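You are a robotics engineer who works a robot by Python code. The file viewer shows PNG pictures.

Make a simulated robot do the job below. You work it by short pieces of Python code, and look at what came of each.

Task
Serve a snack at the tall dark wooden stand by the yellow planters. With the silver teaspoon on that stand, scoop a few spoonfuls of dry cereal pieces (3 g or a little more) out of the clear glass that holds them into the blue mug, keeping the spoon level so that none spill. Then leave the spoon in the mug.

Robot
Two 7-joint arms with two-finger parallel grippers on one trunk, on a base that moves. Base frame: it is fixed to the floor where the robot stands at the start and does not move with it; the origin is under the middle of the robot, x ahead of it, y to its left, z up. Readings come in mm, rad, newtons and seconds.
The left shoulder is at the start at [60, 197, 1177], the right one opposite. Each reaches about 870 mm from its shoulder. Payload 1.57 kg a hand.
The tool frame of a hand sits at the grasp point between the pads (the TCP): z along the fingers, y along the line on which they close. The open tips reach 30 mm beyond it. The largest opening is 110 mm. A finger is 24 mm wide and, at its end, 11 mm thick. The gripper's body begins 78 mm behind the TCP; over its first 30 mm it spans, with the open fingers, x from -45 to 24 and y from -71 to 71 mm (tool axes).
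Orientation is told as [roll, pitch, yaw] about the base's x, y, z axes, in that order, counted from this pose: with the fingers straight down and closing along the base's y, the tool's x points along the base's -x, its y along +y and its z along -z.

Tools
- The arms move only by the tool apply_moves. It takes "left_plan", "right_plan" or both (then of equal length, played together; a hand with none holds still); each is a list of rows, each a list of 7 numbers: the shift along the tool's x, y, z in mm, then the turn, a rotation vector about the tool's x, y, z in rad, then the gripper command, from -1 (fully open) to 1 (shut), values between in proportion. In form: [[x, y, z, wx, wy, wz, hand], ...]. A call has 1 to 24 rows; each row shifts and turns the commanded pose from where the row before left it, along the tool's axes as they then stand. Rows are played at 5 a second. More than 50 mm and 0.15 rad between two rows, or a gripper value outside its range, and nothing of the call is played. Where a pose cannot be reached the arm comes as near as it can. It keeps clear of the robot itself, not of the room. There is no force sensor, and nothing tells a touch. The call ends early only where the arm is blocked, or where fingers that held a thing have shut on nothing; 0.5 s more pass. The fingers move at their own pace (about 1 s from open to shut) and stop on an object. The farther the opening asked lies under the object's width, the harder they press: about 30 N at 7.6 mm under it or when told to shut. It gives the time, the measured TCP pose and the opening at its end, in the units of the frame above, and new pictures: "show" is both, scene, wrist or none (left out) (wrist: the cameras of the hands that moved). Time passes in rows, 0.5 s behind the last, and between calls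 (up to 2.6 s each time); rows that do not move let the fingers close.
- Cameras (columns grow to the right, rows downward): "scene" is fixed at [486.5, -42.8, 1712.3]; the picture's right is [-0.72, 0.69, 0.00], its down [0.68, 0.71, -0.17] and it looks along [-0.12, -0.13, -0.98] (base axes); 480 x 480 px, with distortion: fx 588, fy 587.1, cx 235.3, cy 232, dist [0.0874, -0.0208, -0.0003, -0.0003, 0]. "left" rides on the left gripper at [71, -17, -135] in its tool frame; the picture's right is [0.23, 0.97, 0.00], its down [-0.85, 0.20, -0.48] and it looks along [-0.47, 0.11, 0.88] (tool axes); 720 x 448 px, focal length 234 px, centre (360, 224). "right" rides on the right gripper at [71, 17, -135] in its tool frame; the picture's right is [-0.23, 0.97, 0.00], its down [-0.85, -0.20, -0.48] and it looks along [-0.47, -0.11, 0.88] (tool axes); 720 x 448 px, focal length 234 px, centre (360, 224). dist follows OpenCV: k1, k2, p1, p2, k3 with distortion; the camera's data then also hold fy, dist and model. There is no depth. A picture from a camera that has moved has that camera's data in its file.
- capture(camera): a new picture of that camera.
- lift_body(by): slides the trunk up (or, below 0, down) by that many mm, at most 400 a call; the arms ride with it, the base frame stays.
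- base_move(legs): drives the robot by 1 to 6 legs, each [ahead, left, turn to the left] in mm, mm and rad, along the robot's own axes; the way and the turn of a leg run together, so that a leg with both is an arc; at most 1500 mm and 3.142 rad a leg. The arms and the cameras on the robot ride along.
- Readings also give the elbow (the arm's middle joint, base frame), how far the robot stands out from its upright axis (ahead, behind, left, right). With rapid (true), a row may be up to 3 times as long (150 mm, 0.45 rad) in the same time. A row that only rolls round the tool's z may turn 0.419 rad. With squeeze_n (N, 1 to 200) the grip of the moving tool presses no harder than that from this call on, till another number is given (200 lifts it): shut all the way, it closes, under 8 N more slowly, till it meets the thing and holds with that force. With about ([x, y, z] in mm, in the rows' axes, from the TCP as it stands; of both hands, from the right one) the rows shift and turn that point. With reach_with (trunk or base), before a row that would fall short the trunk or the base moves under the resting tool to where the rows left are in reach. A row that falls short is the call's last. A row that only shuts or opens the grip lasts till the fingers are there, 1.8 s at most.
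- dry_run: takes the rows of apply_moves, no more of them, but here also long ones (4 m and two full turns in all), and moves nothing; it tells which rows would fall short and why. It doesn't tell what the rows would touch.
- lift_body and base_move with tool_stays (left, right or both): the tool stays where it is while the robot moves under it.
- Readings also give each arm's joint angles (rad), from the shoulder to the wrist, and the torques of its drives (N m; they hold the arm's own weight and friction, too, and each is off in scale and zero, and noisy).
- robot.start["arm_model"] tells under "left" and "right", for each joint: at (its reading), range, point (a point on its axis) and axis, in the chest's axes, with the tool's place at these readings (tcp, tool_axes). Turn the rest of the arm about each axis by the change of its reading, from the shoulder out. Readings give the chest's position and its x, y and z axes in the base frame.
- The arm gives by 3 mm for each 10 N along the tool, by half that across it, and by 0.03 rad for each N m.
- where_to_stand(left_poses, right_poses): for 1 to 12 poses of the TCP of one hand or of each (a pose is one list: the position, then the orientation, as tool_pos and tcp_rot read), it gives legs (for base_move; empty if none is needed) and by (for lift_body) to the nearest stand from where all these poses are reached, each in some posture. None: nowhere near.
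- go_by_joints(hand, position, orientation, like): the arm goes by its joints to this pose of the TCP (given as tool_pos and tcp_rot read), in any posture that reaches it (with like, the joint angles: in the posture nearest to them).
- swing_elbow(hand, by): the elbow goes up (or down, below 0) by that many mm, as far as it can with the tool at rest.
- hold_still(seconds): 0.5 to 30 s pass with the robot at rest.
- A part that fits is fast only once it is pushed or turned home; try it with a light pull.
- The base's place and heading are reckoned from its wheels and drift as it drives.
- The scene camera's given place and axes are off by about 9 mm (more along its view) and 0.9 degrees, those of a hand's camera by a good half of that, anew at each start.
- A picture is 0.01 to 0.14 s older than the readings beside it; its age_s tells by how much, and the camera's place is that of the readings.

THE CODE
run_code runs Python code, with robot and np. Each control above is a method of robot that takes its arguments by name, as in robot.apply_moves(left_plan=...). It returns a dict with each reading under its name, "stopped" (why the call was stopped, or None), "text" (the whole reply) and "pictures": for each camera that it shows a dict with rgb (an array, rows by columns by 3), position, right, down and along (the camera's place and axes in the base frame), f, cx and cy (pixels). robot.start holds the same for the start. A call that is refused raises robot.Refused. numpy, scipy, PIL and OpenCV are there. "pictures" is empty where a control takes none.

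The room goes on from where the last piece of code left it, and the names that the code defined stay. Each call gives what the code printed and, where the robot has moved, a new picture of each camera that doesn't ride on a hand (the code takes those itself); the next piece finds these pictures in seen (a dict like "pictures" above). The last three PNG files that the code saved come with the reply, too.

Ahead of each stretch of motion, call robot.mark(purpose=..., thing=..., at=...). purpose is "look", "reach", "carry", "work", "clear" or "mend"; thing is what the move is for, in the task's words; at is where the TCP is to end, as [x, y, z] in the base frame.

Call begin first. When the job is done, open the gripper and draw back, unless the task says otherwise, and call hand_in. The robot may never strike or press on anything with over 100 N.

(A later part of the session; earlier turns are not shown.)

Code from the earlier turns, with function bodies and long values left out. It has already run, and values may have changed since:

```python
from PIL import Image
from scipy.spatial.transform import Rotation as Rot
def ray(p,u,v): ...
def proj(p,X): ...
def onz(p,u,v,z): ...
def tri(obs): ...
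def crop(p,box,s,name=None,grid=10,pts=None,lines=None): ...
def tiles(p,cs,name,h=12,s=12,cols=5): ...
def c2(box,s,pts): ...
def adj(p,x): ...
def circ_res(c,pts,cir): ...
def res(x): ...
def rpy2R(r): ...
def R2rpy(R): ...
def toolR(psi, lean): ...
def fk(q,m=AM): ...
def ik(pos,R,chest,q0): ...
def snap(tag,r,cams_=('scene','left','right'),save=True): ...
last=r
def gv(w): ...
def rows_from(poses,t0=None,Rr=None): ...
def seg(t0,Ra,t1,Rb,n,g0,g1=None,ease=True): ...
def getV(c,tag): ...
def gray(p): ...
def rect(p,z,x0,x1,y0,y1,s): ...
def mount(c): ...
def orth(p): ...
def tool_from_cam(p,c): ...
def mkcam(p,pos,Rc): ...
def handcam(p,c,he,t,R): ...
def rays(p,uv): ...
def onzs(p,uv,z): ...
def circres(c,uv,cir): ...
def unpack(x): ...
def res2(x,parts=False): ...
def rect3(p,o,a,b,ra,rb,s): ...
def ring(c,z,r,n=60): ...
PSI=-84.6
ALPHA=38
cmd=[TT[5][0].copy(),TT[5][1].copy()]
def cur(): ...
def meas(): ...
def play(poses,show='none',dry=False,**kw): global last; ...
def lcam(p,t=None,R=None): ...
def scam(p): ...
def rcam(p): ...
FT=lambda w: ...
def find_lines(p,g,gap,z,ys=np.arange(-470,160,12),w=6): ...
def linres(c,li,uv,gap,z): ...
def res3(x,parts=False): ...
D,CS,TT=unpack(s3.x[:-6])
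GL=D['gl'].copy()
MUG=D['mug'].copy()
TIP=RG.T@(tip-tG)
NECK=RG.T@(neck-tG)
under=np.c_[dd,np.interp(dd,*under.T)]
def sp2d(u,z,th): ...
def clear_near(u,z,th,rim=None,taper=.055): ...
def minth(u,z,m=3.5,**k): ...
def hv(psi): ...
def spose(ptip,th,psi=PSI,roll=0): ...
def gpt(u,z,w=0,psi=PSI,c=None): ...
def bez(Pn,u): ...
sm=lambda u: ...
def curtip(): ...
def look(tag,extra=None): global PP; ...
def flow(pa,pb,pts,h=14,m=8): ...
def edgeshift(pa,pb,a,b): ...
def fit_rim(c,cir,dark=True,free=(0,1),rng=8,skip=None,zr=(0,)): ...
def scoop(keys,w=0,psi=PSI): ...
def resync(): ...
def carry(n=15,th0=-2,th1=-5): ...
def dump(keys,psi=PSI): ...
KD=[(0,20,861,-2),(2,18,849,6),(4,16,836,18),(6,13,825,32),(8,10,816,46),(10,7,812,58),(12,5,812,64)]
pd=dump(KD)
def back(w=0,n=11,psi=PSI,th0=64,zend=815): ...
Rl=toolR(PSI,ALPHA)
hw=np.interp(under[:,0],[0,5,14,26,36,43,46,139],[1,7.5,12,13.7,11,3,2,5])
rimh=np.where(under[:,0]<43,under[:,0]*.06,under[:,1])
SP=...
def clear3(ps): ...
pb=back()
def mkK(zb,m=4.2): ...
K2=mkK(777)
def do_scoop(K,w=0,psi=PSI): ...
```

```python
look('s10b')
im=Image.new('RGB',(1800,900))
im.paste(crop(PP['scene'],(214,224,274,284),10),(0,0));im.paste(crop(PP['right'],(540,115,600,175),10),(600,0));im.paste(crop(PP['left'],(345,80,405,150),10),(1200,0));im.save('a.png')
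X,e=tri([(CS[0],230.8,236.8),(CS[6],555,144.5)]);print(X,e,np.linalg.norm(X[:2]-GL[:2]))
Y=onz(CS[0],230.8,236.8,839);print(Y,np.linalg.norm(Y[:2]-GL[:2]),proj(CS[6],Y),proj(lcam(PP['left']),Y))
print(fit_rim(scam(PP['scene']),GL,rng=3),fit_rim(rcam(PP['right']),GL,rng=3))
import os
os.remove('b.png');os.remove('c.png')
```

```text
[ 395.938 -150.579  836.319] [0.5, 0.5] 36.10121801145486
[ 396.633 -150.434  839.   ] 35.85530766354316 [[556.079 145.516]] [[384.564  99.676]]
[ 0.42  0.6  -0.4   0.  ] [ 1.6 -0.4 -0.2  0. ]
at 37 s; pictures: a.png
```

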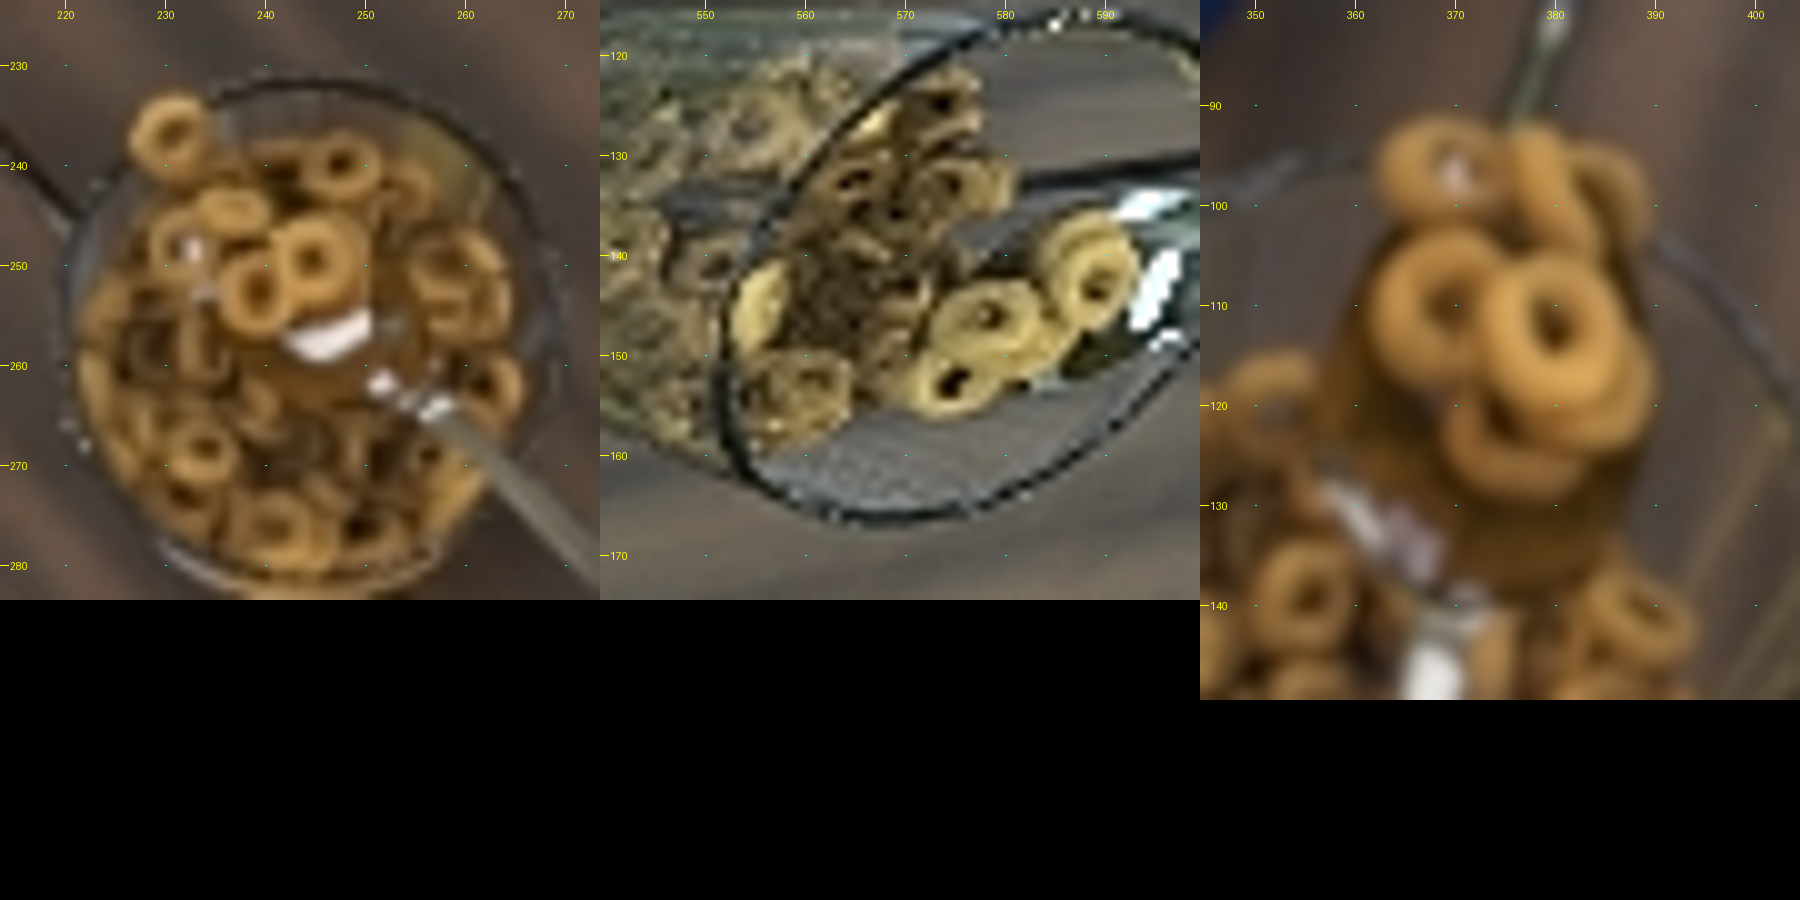

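```python
def deliver(tag):
    resync()
    pc=carry();c=clear3(pc);print(c);assert min(c.values())>3
    robot.mark(purpose='carry',thing='spoonful of cereal to the blue mug',at=[float(v) for v in pc[-1][0]])
    r=play(pc,show='wrist');assert not r['stopped']
    arr=r['pictures']['left']
    t,R=meas();assert np.linalg.norm(t-cmd[0])<5
    cmd[0]=0.5*(cmd[0]+t)
    pd=dump(KD)
    robot.mark(purpose='work',thing='tip the cereal into the blue mug',at=[float(v) for v in pd[-1][0]])
    r=play(pd);look(tag)
    im=Image.new('RGB',(1680,900));im.paste(crop(arr,(310,40,450,190),6,grid=20),(0,0));im.paste(crop(PP['left'],(310,40,450,190),6,grid=20),(840,0));im.save('a.png')
deliver('s11')
```

```text
sync [ 0.099 -0.124 -1.583] [-0.426  0.396 -0.777]
{'g': 12.6, 'm': 14.7}
15 rows; max step 15.7 0.02
stopped None t 40.0 pos [ 475.3 -157.9  877.9] err [ 0.41  -0.145  0.317] [-0.003 -0.003  0.004] open 7.0 q [0.616, 1.312, 1.002, 1.826, -0.737, 0.382, 2.185] tau [0.05, -10.51, 8.13, -1.7, 0.16, -0.59, -0.04] chest [-16.8, -138.8, 1177.3]
mug rim clearance 6.4
12 rows; max step 10.9 0.125
stopped None t 43.5 pos [ 482.2 -229.2  925.4] err [ 0.756 -2.112  0.645] [-0.002 -0.     0.003] open 7.0 q [-0.463, 1.299, 0.672, 0.822, -0.911, 1.595, 2.684] tau [-0.47, -15.07, 3.02, -4.6, -0.22, 0.45, 0.08] chest [-16.5, -139.8, 1177.4]
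at 44 s; pictures: scene, b.png, c.png, a.png
```

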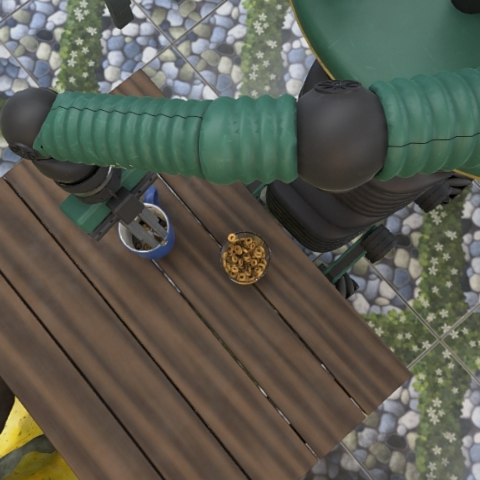

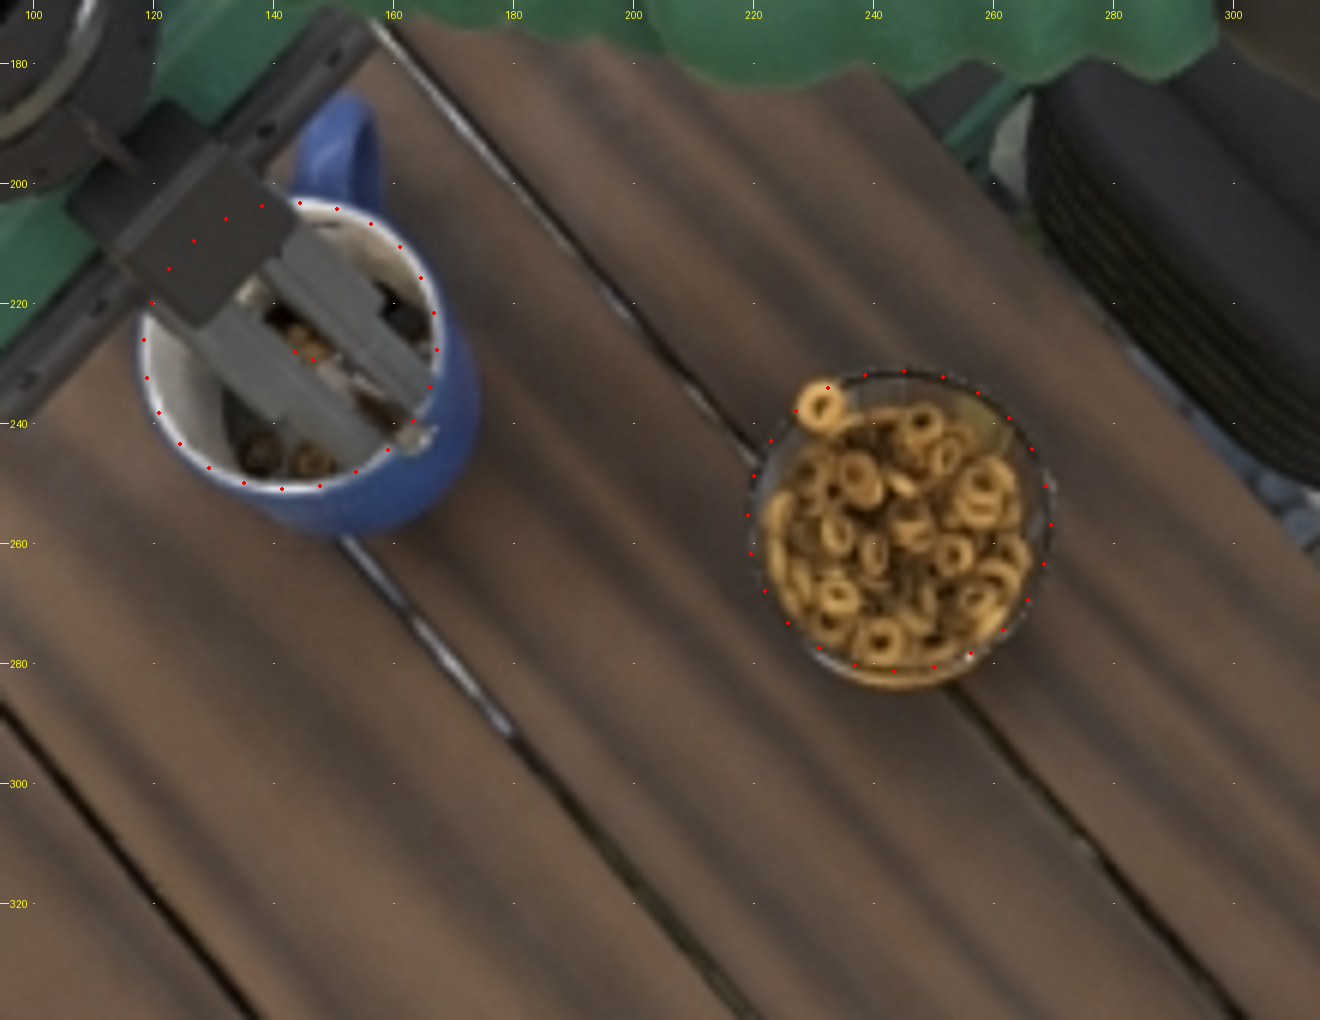

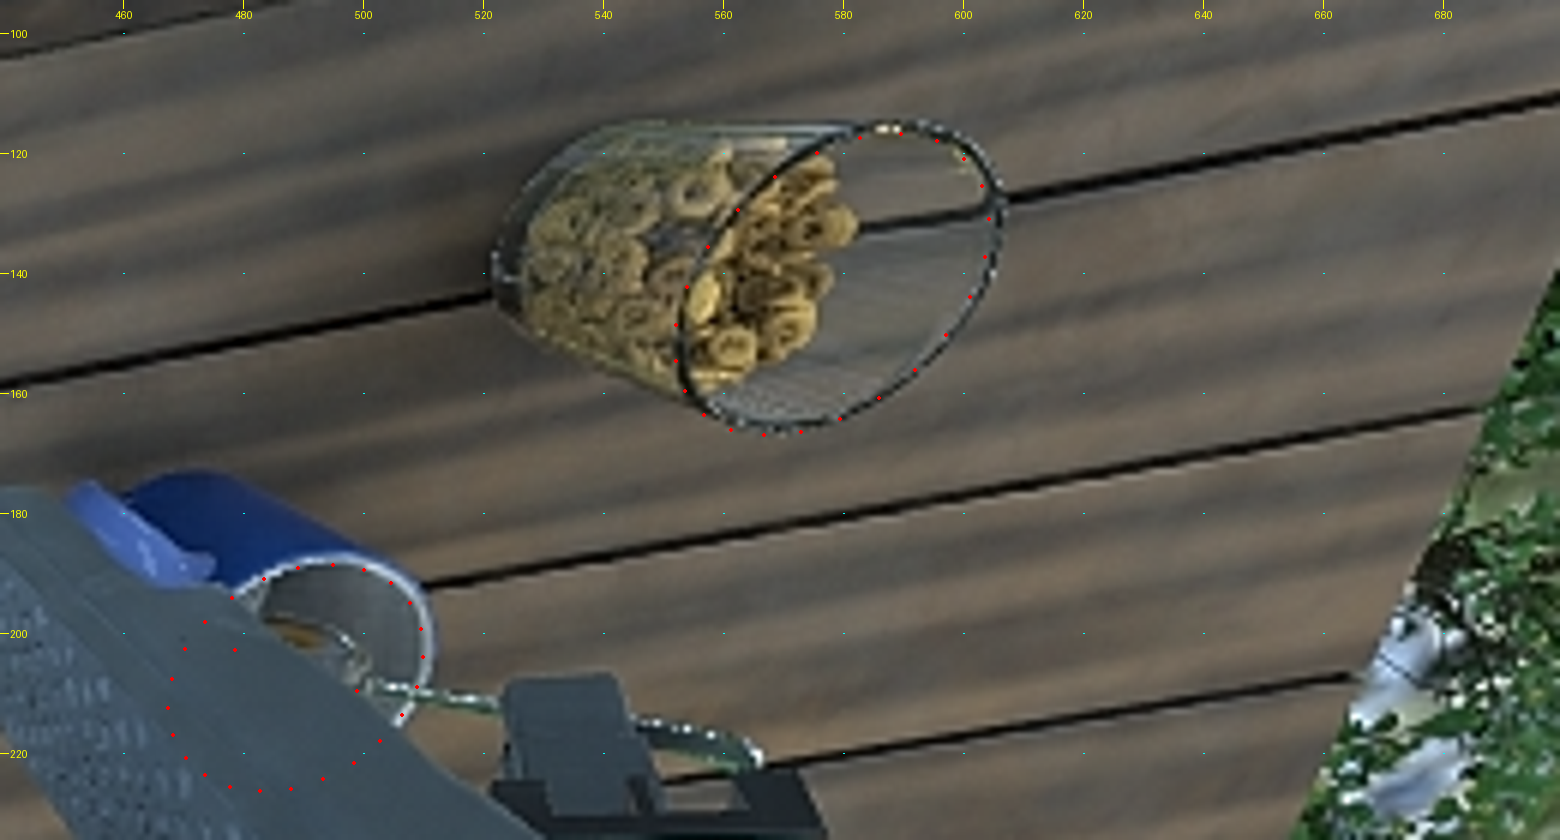

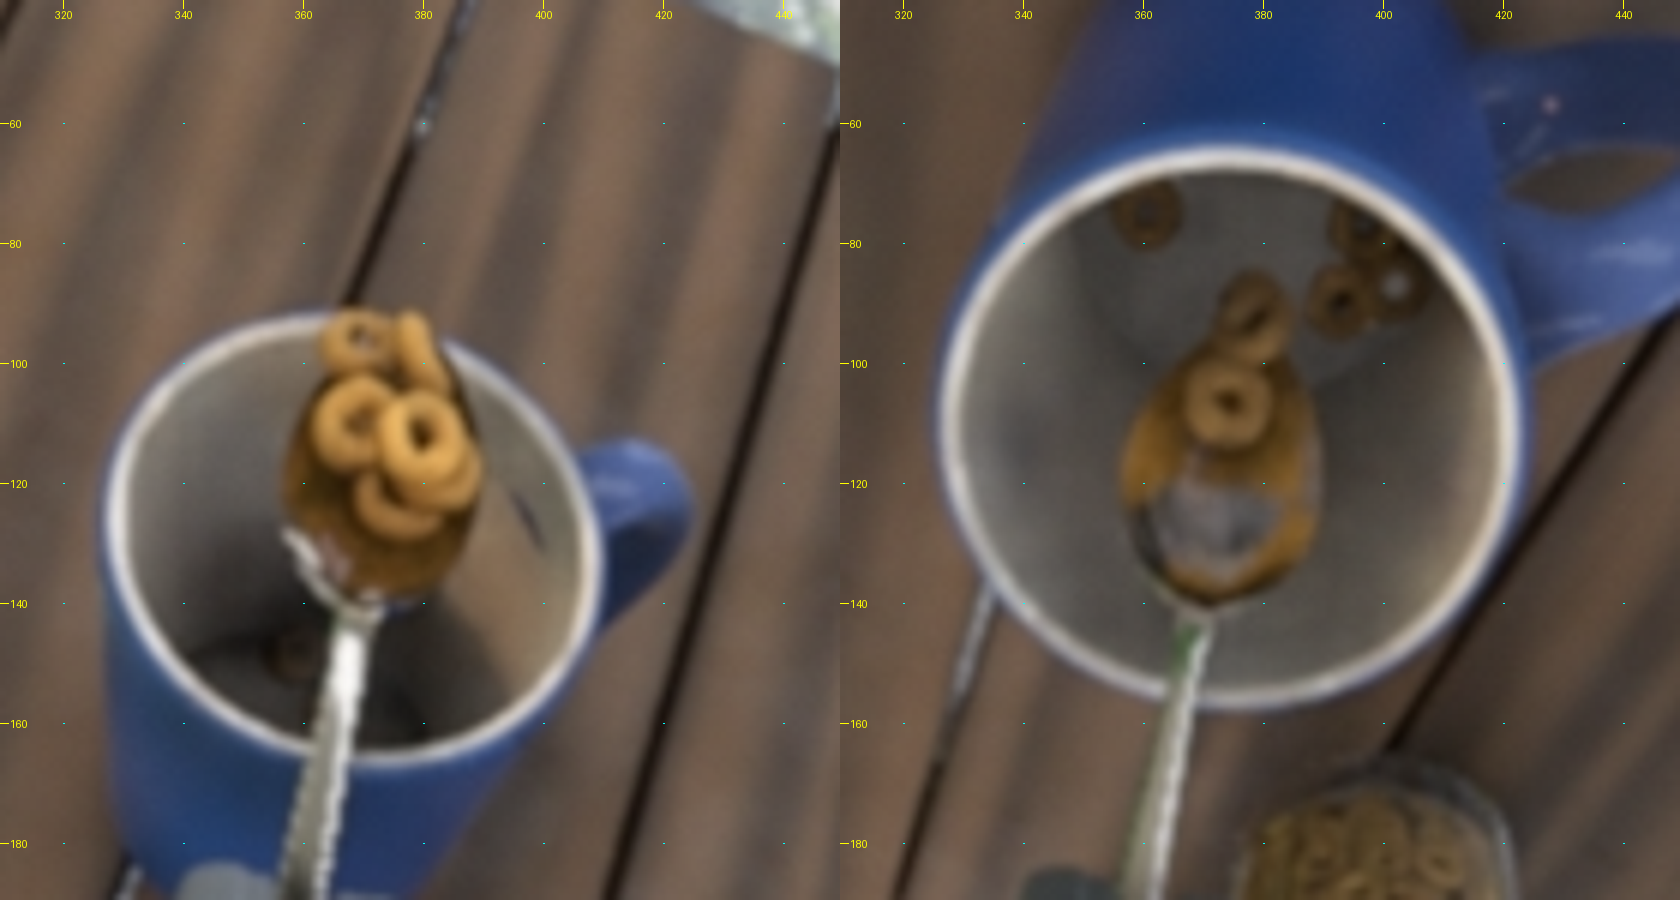

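```python
resync()
pn=robot.capture(camera='left')['pictures']['left'];crop(pn,(310,40,450,190),6,'a.png',grid=20)
for th,u in((74,-6),(78,-9),(82,-11)):
    pd=dump([(0,5,812,64),(2,(5+u)/2,811,(64+th)/2),(4,u,810,th)]);print(th,clear3(pd));play(pd,dry=True)
    q,e=ik(pd[-1][0],pd[-1][1],np.array(last['chest position']),np.array(last['left_joint angles']));print(q,e,fk(q)[2][5]+last['chest position'])
```

```text
sync [ 0.756 -2.112  0.645] [ 0.317 -1.751  0.702]
mug rim clearance 13.0
74 {'g': 101.1, 'm': 12.9}
4 rows; max step 2.3 0.044
every row is in reach
[-0.702  1.563  0.601  0.23  -0.995  1.874  2.469] 5.493066951541349 [ 489.255 -373.225 1125.368]
mug rim clearance 11.5
78 {'g': 99.9, 'm': 11.4}
4 rows; max step 3.6 0.062
left hand would fall short: row 1, 2, 3, 4 (row 1: the arm would meet the robot's body; short by 2.0 mm and 0.052 rad; no clear posture reaches the last pose from here; it does with the base 71.0 mm ahead and -71.0 to the left; it does with the tool turned by [-0.349, -0.314, -0.244] rad about the base axes; with reach_with the robot looks for a place from which the rows are in reach)
[-0.726  1.571  0.586  0.229 -1.02   1.891  2.475] 15.550334161602082 [ 479.561 -382.401 1120.188]
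mug rim clearance 11.0
82 {'g': 99.4, 'm': 10.9}
4 rows; max step 5.2 0.079
left hand would fall short: row 2, 3, 4 (row 2: the arm would meet the robot's body; short by 5.0 mm and 0.07 rad; no clear posture reaches the last pose from here; it does with the base 71.0 mm ahead and -71.0 to the left and the trunk moved by -150.0; it does with the tool turned by [-0.524, -0.052, 0.0] rad about the base axes; with reach_with the robot looks for a place from which the rows are in reach)
[-0.748  1.579  0.574  0.228 -1.047  1.906  2.479] 26.219370953503674 [ 469.486 -391.396 1114.383]
at 44 s; pictures: scene, a.png
```

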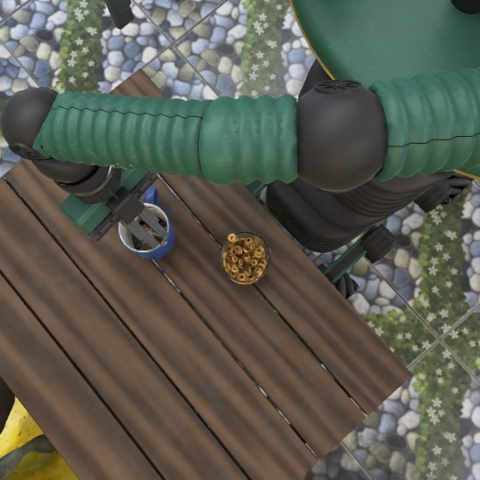

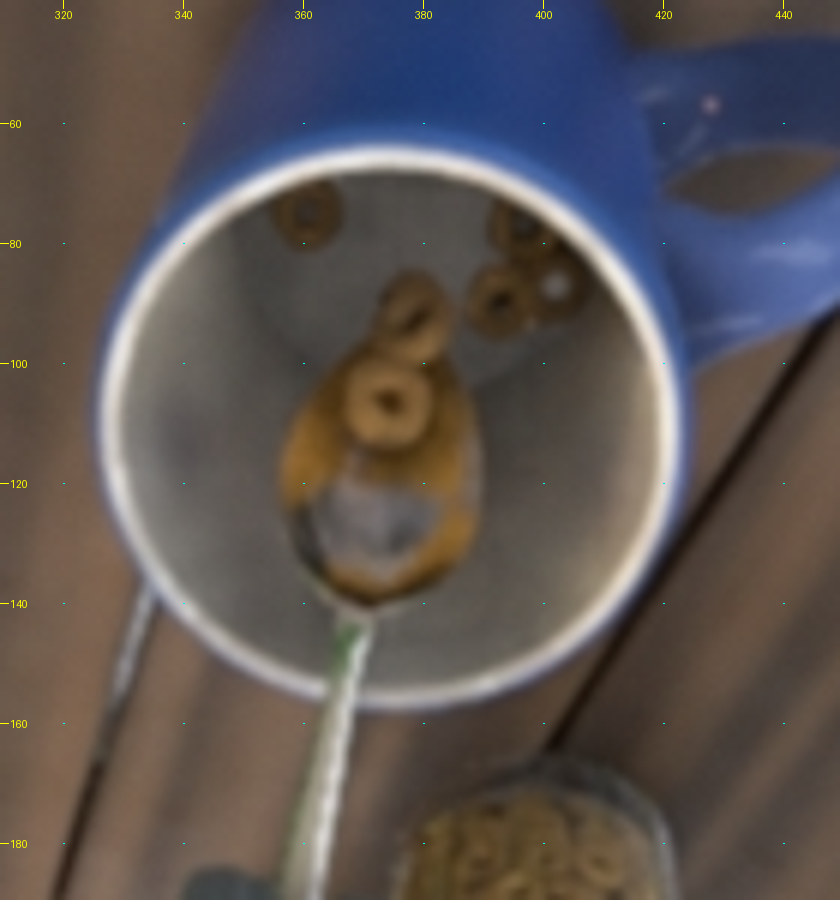

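```python
pd=[spose(gpt(-3,812,-2,c=MUG),68.5),spose(gpt(-12,812,-4,c=MUG),73)]
print(clear3(pd));play(pd,dry=True)
robot.mark(purpose='work',thing='tip the cereal into the blue mug',at=[float(v) for v in pd[-1][0]])
r=play(pd);look('s12');crop(PP['left'],(310,20,450,190),6,'a.png',grid=20);os.remove('c.png')
```

```text
{'g': 93.5, 'm': 6.3}
2 rows; max step 2.8 0.079
every row is in reach
2 rows; max step 2.8 0.079
stopped None t 46.2 pos [ 478.2 -226.5  927.2] err [ 0.642  1.98  -1.009] [-0.042 -0.005 -0.003] open 7.0 q [-0.438, 1.56, 1.311, 0.635, -1.593, 1.944, 2.695] tau [-0.84, -14.83, 4.49, -1.75, -0.16, 0.78, -0.06] chest [-16.6, -139.6, 1177.4]
at 46 s; pictures: scene, b.png, a.png
```

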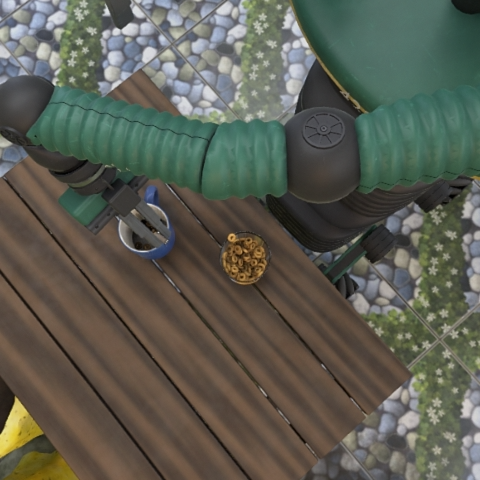

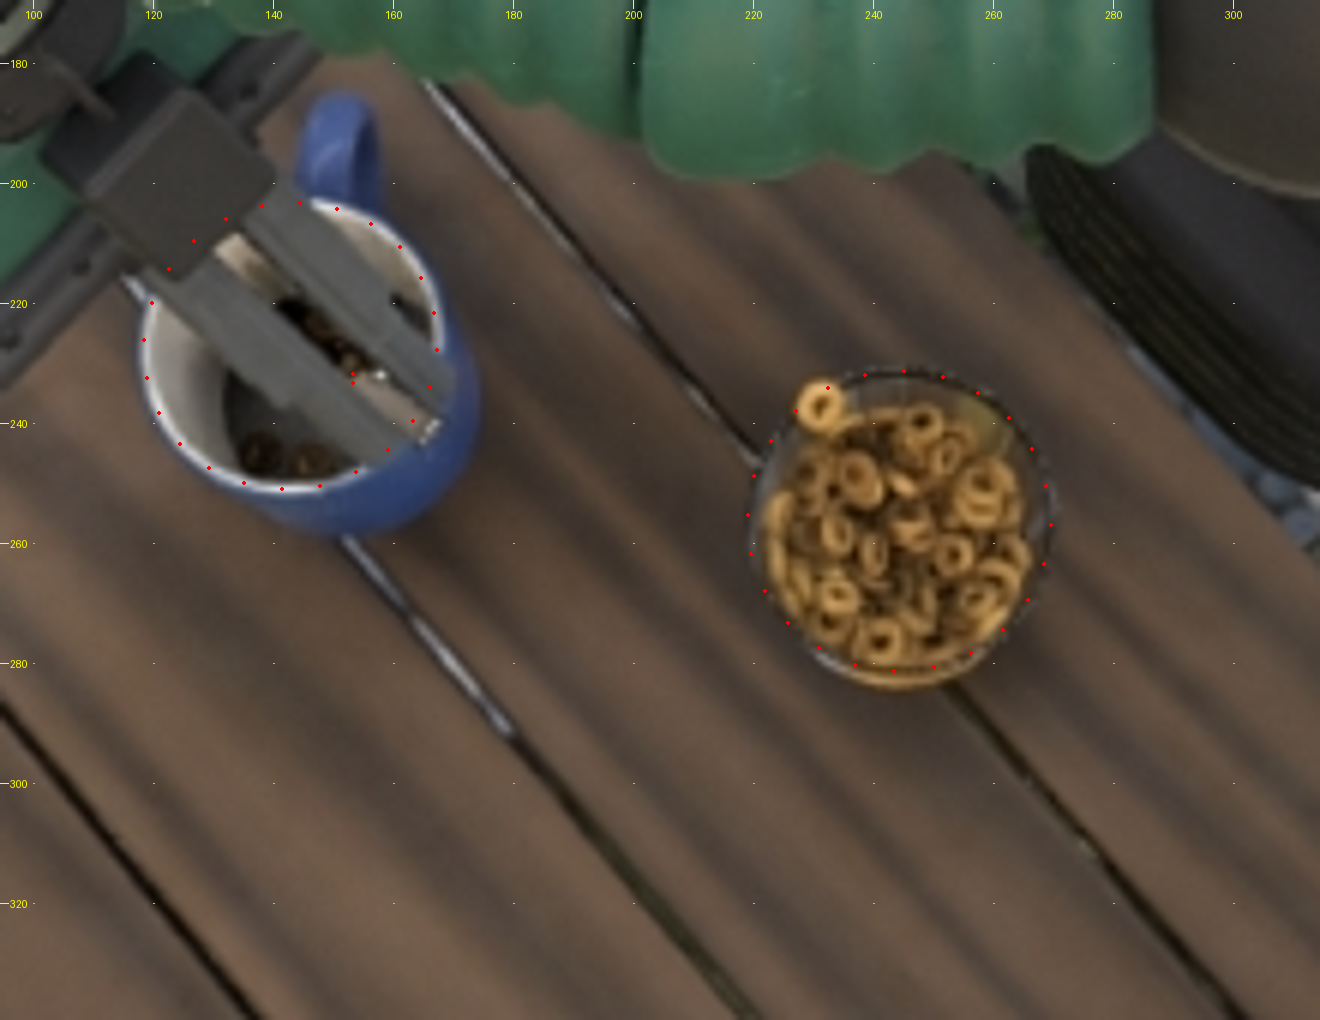

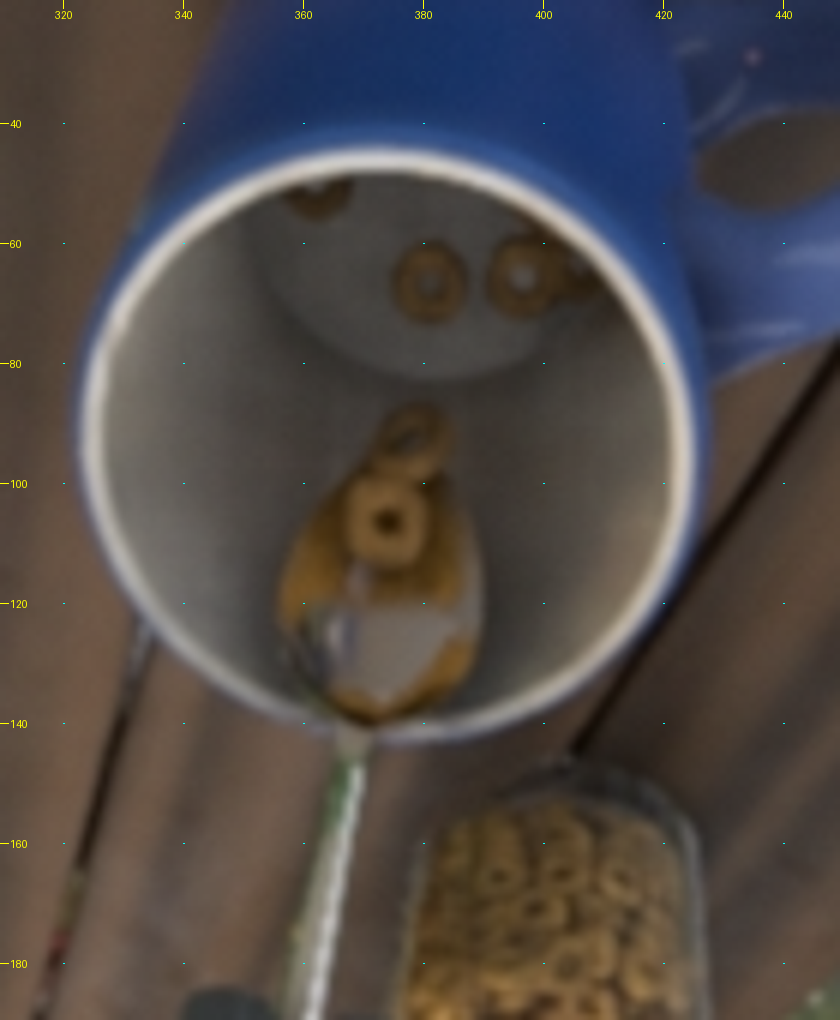

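```python
t,R=meas();tc,Rc=tool_from_cam(PP['left'],'left');cmd[0]=(t+tc)/2;cmd[1]=Rot.from_matrix([R,Rc]).mean().as_matrix()
def sstate(c):
    p=curtip();d=p-np.r_[c[:2],0];z=cmd[1][:,2]
    return d@hv(PSI),p[2],d@hv(PSI+90),ALPHA-np.degrees(np.arctan2(z@hv(PSI),-z[2]))
print(sstate(MUG));print(last['text'])
nt=Rl.T@(np.cos(np.radians(30))*np.array([0,0,1])-np.sin(np.radians(30))*hv(PSI))
print('now slope',np.degrees(np.arccos((cmd[1]@nt)[2])))
ch=np.array(last['chest position'])
for th,ro,psi in ((68,65,PSI),(72,70,PSI),(72,55,PSI),(76,75,PSI),(72,60,-65),(70,75,-60),(75,70,-60)):
    t,R,_=spose(gpt(2,812,6,c=MUG),th,psi,ro)
    q,e=ik(t,R,ch,np.array(last['left_joint angles']))
    print(th,ro,psi,'slope',np.degrees(np.arccos((R@nt)[2])).round(),'rot',np.degrees(Rot.from_matrix(R@cmd[1].T).magnitude()).round(),q,round(e,1),(fk(q)[2][5]+ch).round())
    ps=seg(*cur(),t,R,10,1);print(clear3(ps));play(ps,dry=True)
crop(PP['left'],(350,80,400,145),14,'a.png',grid=0)
```

```text
(np.float64(-8.147974575008721), np.float64(812.3919316571203), np.float64(-3.5567712580453636), np.float64(70.61955781080877))
t: 46.2
left_tool_pos: [478.2, -226.5, 927.2]
left_tcp_rot: [-0.001, -0.569, 1.663]
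left_opening: 7.0
left_joint angles: [-0.438, 1.56, 1.311, 0.635, -1.593, 1.944, 2.695]
left_joint torques: [-0.84, -14.83, 4.49, -1.75, -0.16, 0.78, -0.06]
left_elbow: [307.6, -104.3, 1170.4]
right_tool_pos: [333.6, -462.5, 1095.9]
right_tcp_rot: [0.001, 0.001, -0.004]
right_opening: 110.0
right_joint angles: [0.206, 0.021, -0.197, 2.15, 0.005, 0.97, -0.407]
right_joint torques: [0.24, -6.97, 0.25, -6.14, -0.05, -0.01, 0.03]
right_elbow: [79.6, -352.3, 1488.9]
left joints allow a turn about the tool's z of: [5.585, -0.349]
trunk travel left (down, up): [-672.0, 318.0]
robot x, y, heading: [-16.1, -139.2, -0.005]
stands out: [562.0, 310.0, 302.0, 394.0]
chest position: [-16.6, -139.6, 1177.4]
chest axes: [[1.0, -0.0036, -0.0022], [0.0036, 1.0, 0.0015], [0.0022, -0.0015, 1.0]]
now slope 40.61978357677116
68 65 -84.6 slope 53.0 rot 65.0 [-0.02   1.38   1.157  1.916 -2.194  1.587  2.734] 0.0 [ 296. -257. 1091.]
{'g': 96.3, 'm': 9.1}
10 rows; max step 1.7 0.14
every row is in reach
72 70 -84.6 slope 55.0 rot 70.0 [-0.054  1.359  1.123  1.916 -2.21   1.582  2.668] 0.0 [ 290. -260. 1086.]
{'g': 96.3, 'm': 9.2}
10 rows; max step 1.4 0.151
every row is in reach
72 55 -84.6 slope 51.0 rot 55.0 [-0.14   1.403  1.183  1.693 -2.021  1.672  2.691] 0.0 [ 320. -305. 1101.]
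{'g': 96.3, 'm': 9.2}
10 rows; max step 1.1 0.119
every row is in reach
76 75 -84.6 slope 57.0 rot 75.0 [-0.082  1.34   1.092  1.918 -2.224  1.571  2.596] 0.0 [ 284. -263. 1082.]
{'g': 96.3, 'm': 9.2}
10 rows; max step 1.5 0.162
every row is in reach
72 60 -65 slope 52.0 rot 42.0 [-0.276  1.447  1.178  1.471 -1.914  1.795  2.82 ] 0.0 [ 331. -350. 1096.]
{'g': 96.3, 'm': 9.2}
10 rows; max step 2.4 0.09
left hand would fall short: row 8, 9 (row 8: the arm would meet the other arm; short by 2.0 mm and 0.07 rad; another posture of the arm reaches the last pose; with reach_with the robot looks for a place from which the rows are in reach)
70 75 -60 slope 57.0 rot 52.0 [-0.233  1.423  1.131  1.675 -2.043  1.772  2.874] 0.0 [ 293. -323. 1079.]
{'g': 96.2, 'm': 9.1}
10 rows; max step 3.1 0.113
left hand would fall short: row 7, 8, 9 (row 7: the arm would meet the other arm; short by 3.0 mm and 0.105 rad; another posture of the arm reaches the last pose; with reach_with the robot looks for a place from which the rows are in reach)
75 70 -60 slope 56.0 rot 47.0 [-0.314  1.441  1.138  1.476 -1.942  1.803  2.767] 0.0 [ 318. -356. 1086.]
{'g': 96.3, 'm': 9.2}
10 rows; max step 3.0 0.102
left hand would fall short: row 7, 8, 9, 10 (row 7: the arm would meet the other arm; short by 3.0 mm and 0.105 rad; the last pose is in reach with the trunk moved by 50.0 mm; with reach_with the robot looks for a place from which the rows are in reach)
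at 46 s; pictures: scene, a.png
```

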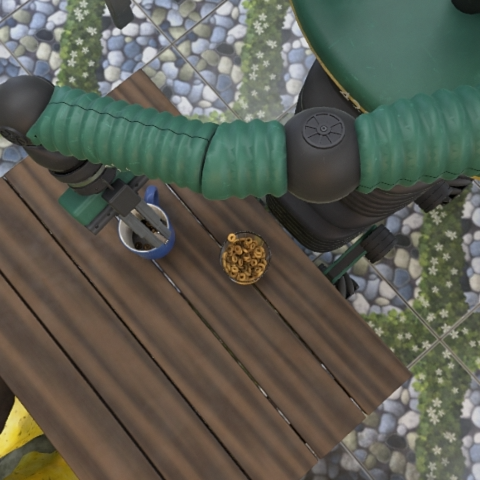

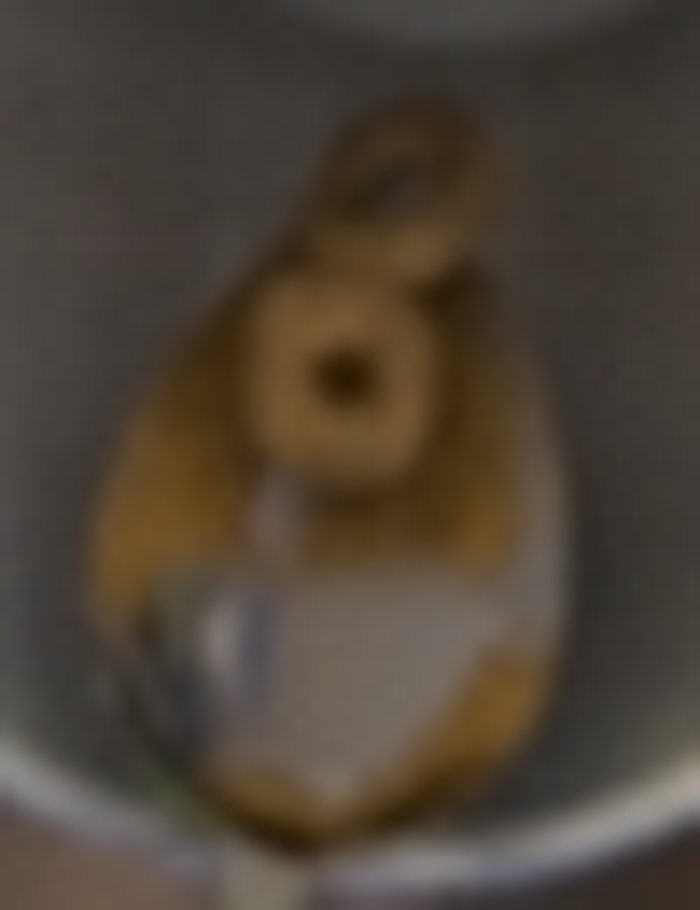

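```python
t,R,_=spose(gpt(2,812,4,c=MUG),72,PSI,70)
ps=seg(*cur(),t,R,11,1);print(clear3(ps))
robot.mark(purpose='work',thing='tip the cereal into the blue mug',at=[float(v) for v in t])
r=play(ps);look('s13');crop(PP['left'],(310,20,450,190),6,'a.png',grid=20);os.remove('c.png')
```

```text
{'g': 96.2, 'm': 9.2}
11 rows; max step 1.5 0.138
stopped None t 48.8 pos [ 465.5 -226.9  922.9] err [ 0.103  0.809 -0.554] [-0.     0.005  0.004] open 7.0 q [-0.106, 1.248, 1.035, 1.925, -2.117, 1.494, 2.737] tau [-0.13, -11.47, 7.15, -2.1, -0.47, 0.61, 0.01] chest [-17.4, -139.8, 1175.1]
at 49 s; pictures: scene, b.png, a.png
```

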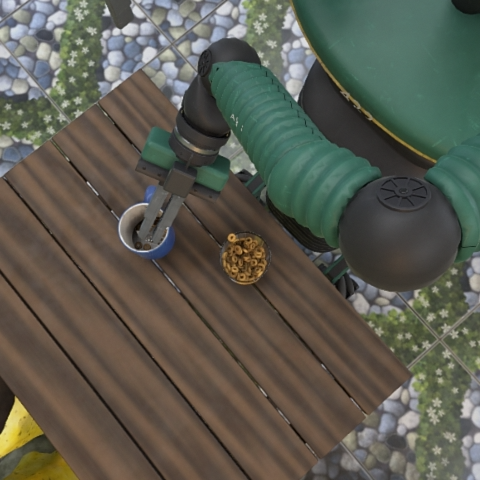

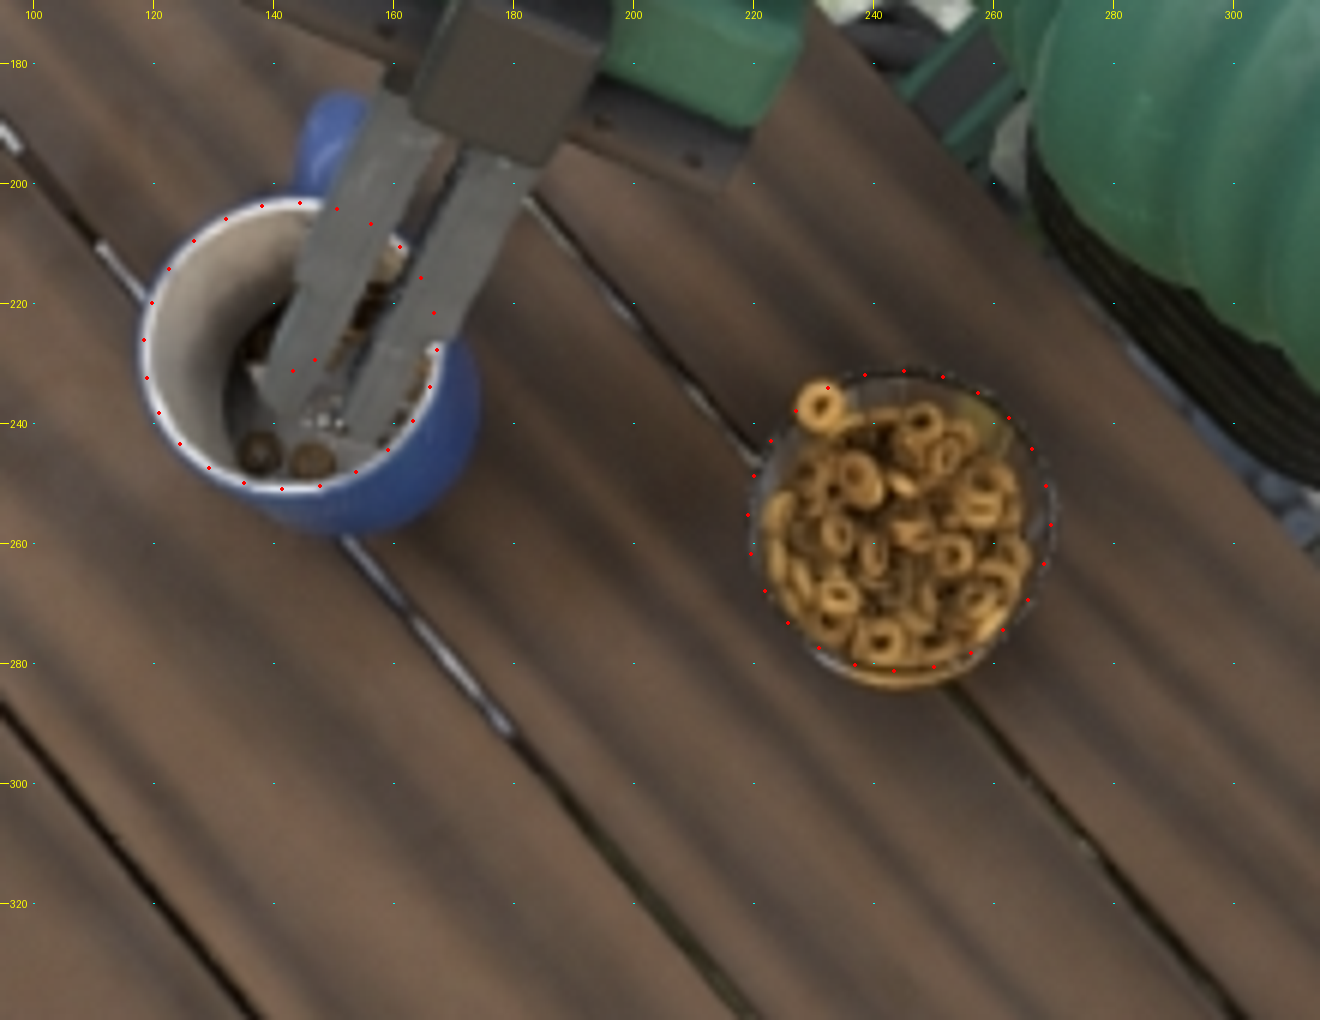

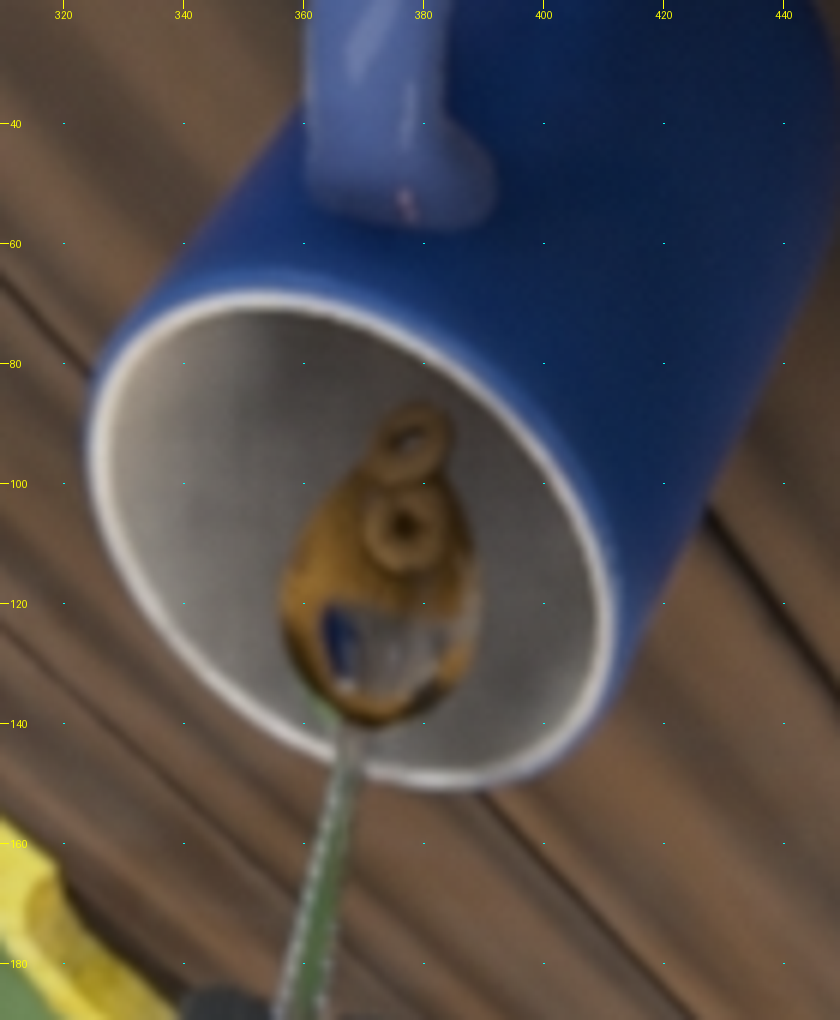

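```python
resync()
for ang in (18,24,30):
  for yaw in (0,15):
    R=Rot.from_rotvec([0,0,np.radians(yaw)]).as_matrix()@cmd[1]@Rot.from_rotvec([0,-np.radians(ang),0]).as_matrix()
    piv=TIP+(NECK-TIP)*0.55
    t=np.r_[MUG[:2],834]-R@piv+[-4,-1,0]
    ps=seg(*cur(),t,R,5,1)
    q,e=ik(t,R,ch,np.array(last['left_joint angles']))
    print(ang,yaw,'slope',np.degrees(np.arccos((R@nt)[2])).round(),'tip',t+R@TIP,'cam',t+R@[95,-17,-135],clear3(ps),q,(fk(q)[2][5]+ch).round());play(ps,dry=True)
```

```text
sync [ 0.103  0.809 -0.554] [-0.091 -0.773 -0.248]
18 0 slope 72.0 tip [ 490.413 -256.926  811.013] cam [ 301.284 -342.229  895.7  ] {'g': 104.1, 'm': 17.6} [-0.412  1.387  0.894  1.762 -2.169  1.813  2.9  ] [ 228. -317. 1018.]
5 rows; max step 9.0 0.078
every row is in reach
18 15 slope 72.0 tip [ 490.854 -254.203  811.013] cam [ 330.248 -385.55   895.7  ] {'g': 104.2, 'm': 17.8} [-0.528  1.475  0.941  1.439 -2.015  1.908  2.876] [ 253. -381. 1018.]
5 rows; max step 10.9 0.115
left hand would fall short: row 5 (row 5: the arm would meet the robot's body; short by 6.0 mm and 0.07 rad; the last pose is in reach with the trunk moved by -150.0 mm; with reach_with the robot looks for a place from which the rows are in reach)
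24 0 slope 78.0 tip [ 492.509 -255.578  811.91 ] cam [ 299.438 -349.972  875.407] {'g': 104.1, 'm': 17.7} [-0.497  1.445  0.854  1.678 -2.179  1.901  2.926] [ 215. -333.  992.]
5 rows; max step 11.3 0.104
every row is in reach
24 15 slope 78.0 tip [ 492.529 -252.359  811.91 ] cam [ 330.468 -393.507  875.407] {'g': 104.3, 'm': 17.9} [-0.615  1.539  0.907  1.315 -2.039  1.977  2.863] [ 245. -399.  992.]
5 rows; max step 13.2 0.137
left hand would fall short: row 4, 5 (row 4: the arm would meet the robot's body; short by 9.0 mm and 0.105 rad; no clear posture reaches the last pose from here; it does with the base -71.0 mm ahead and -71.0 to the left; it does with the tool turned by [-0.14, 0.052, -0.227] rad about the base axes; with reach_with the robot looks for a place from which the rows are in reach)
30 0 slope 84.0 tip [ 494.472 -254.215  813.05 ] cam [ 299.652 -356.821  854.714] {'g': 104.1, 'm': 17.7} [-0.578  1.51   0.816  1.576 -2.191  1.979  2.937] [ 205. -348.  964.]
5 rows; max step 13.7 0.13
left hand would fall short: row 4, 5 (row 4: the arm would meet the robot's body; short by 5.0 mm and 0.052 rad; the last pose is in reach with the trunk moved by -300.0 mm; with reach_with the robot looks for a place from which the rows are in reach)
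30 15 slope 84.0 tip [ 494.073 -250.534  813.05 ] cam [ 332.448 -400.067  854.714] {'g': 104.4, 'm': 17.9} [-0.722  1.59   0.83   1.167 -2.019  2.007  2.847] [ 238. -416.  964.]
5 rows; max step 15.5 0.161
left hand would fall short: row 3, 4, 5 (row 3: the arm would meet the robot's body; short by 4.0 mm and 0.035 rad; no clear posture reaches the last pose from here; it does with the base -71.0 mm ahead and -71.0 to the left and the trunk moved by -150.0; it does with the tool turned by [-0.227, 0.122, -0.454] rad about the base axes; with reach_with the robot looks for a place from which the rows are in reach)
at 49 s; pictures: scene
```

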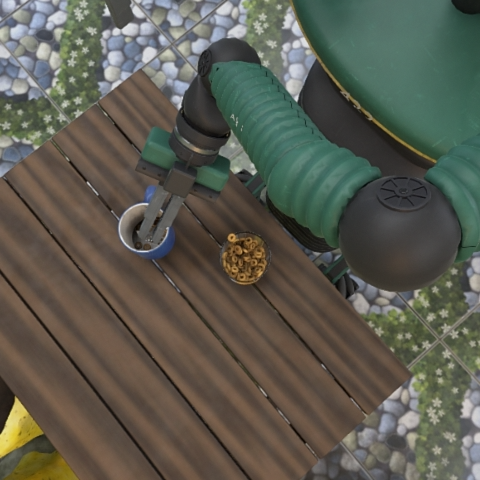

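```python
R=Rot.from_rotvec([0,0,np.radians(-4)]).as_matrix()@cmd[1]@Rot.from_rotvec([0,-np.radians(22),0]).as_matrix()
t=np.r_[MUG[:2],834]-R@piv+[-3,0,0]
ps=seg(*cur(),t,R,4,1);print(clear3(ps))
txt=robot.dry_run(left_plan=rows_from(ps))['text'];print(txt);assert 'every row' in txt
robot.mark(purpose='work',thing='tip the cereal into the blue mug',at=[float(v) for v in t])
r=play(ps);look('s14');crop(PP['left'],(310,20,450,190),6,'a.png',grid=20);os.remove('c.png')
```

```text
{'g': 104.1, 'm': 17.6}
every row is in reach
4 rows; max step 11.7 0.11
stopped None t 50.8 pos [ 434.8 -245.7  911.9] err [ 1.515  1.605 -0.061] [ 0.001 -0.004  0.001] open 7.0 q [-0.431, 1.393, 0.848, 1.798, -2.227, 1.852, 2.932] tau [0.24, -12.14, 5.66, -1.44, -0.5, 1.06, 0.0] chest [-16.7, -139.8, 1176.9]
at 51 s; pictures: scene, b.png, a.png
```

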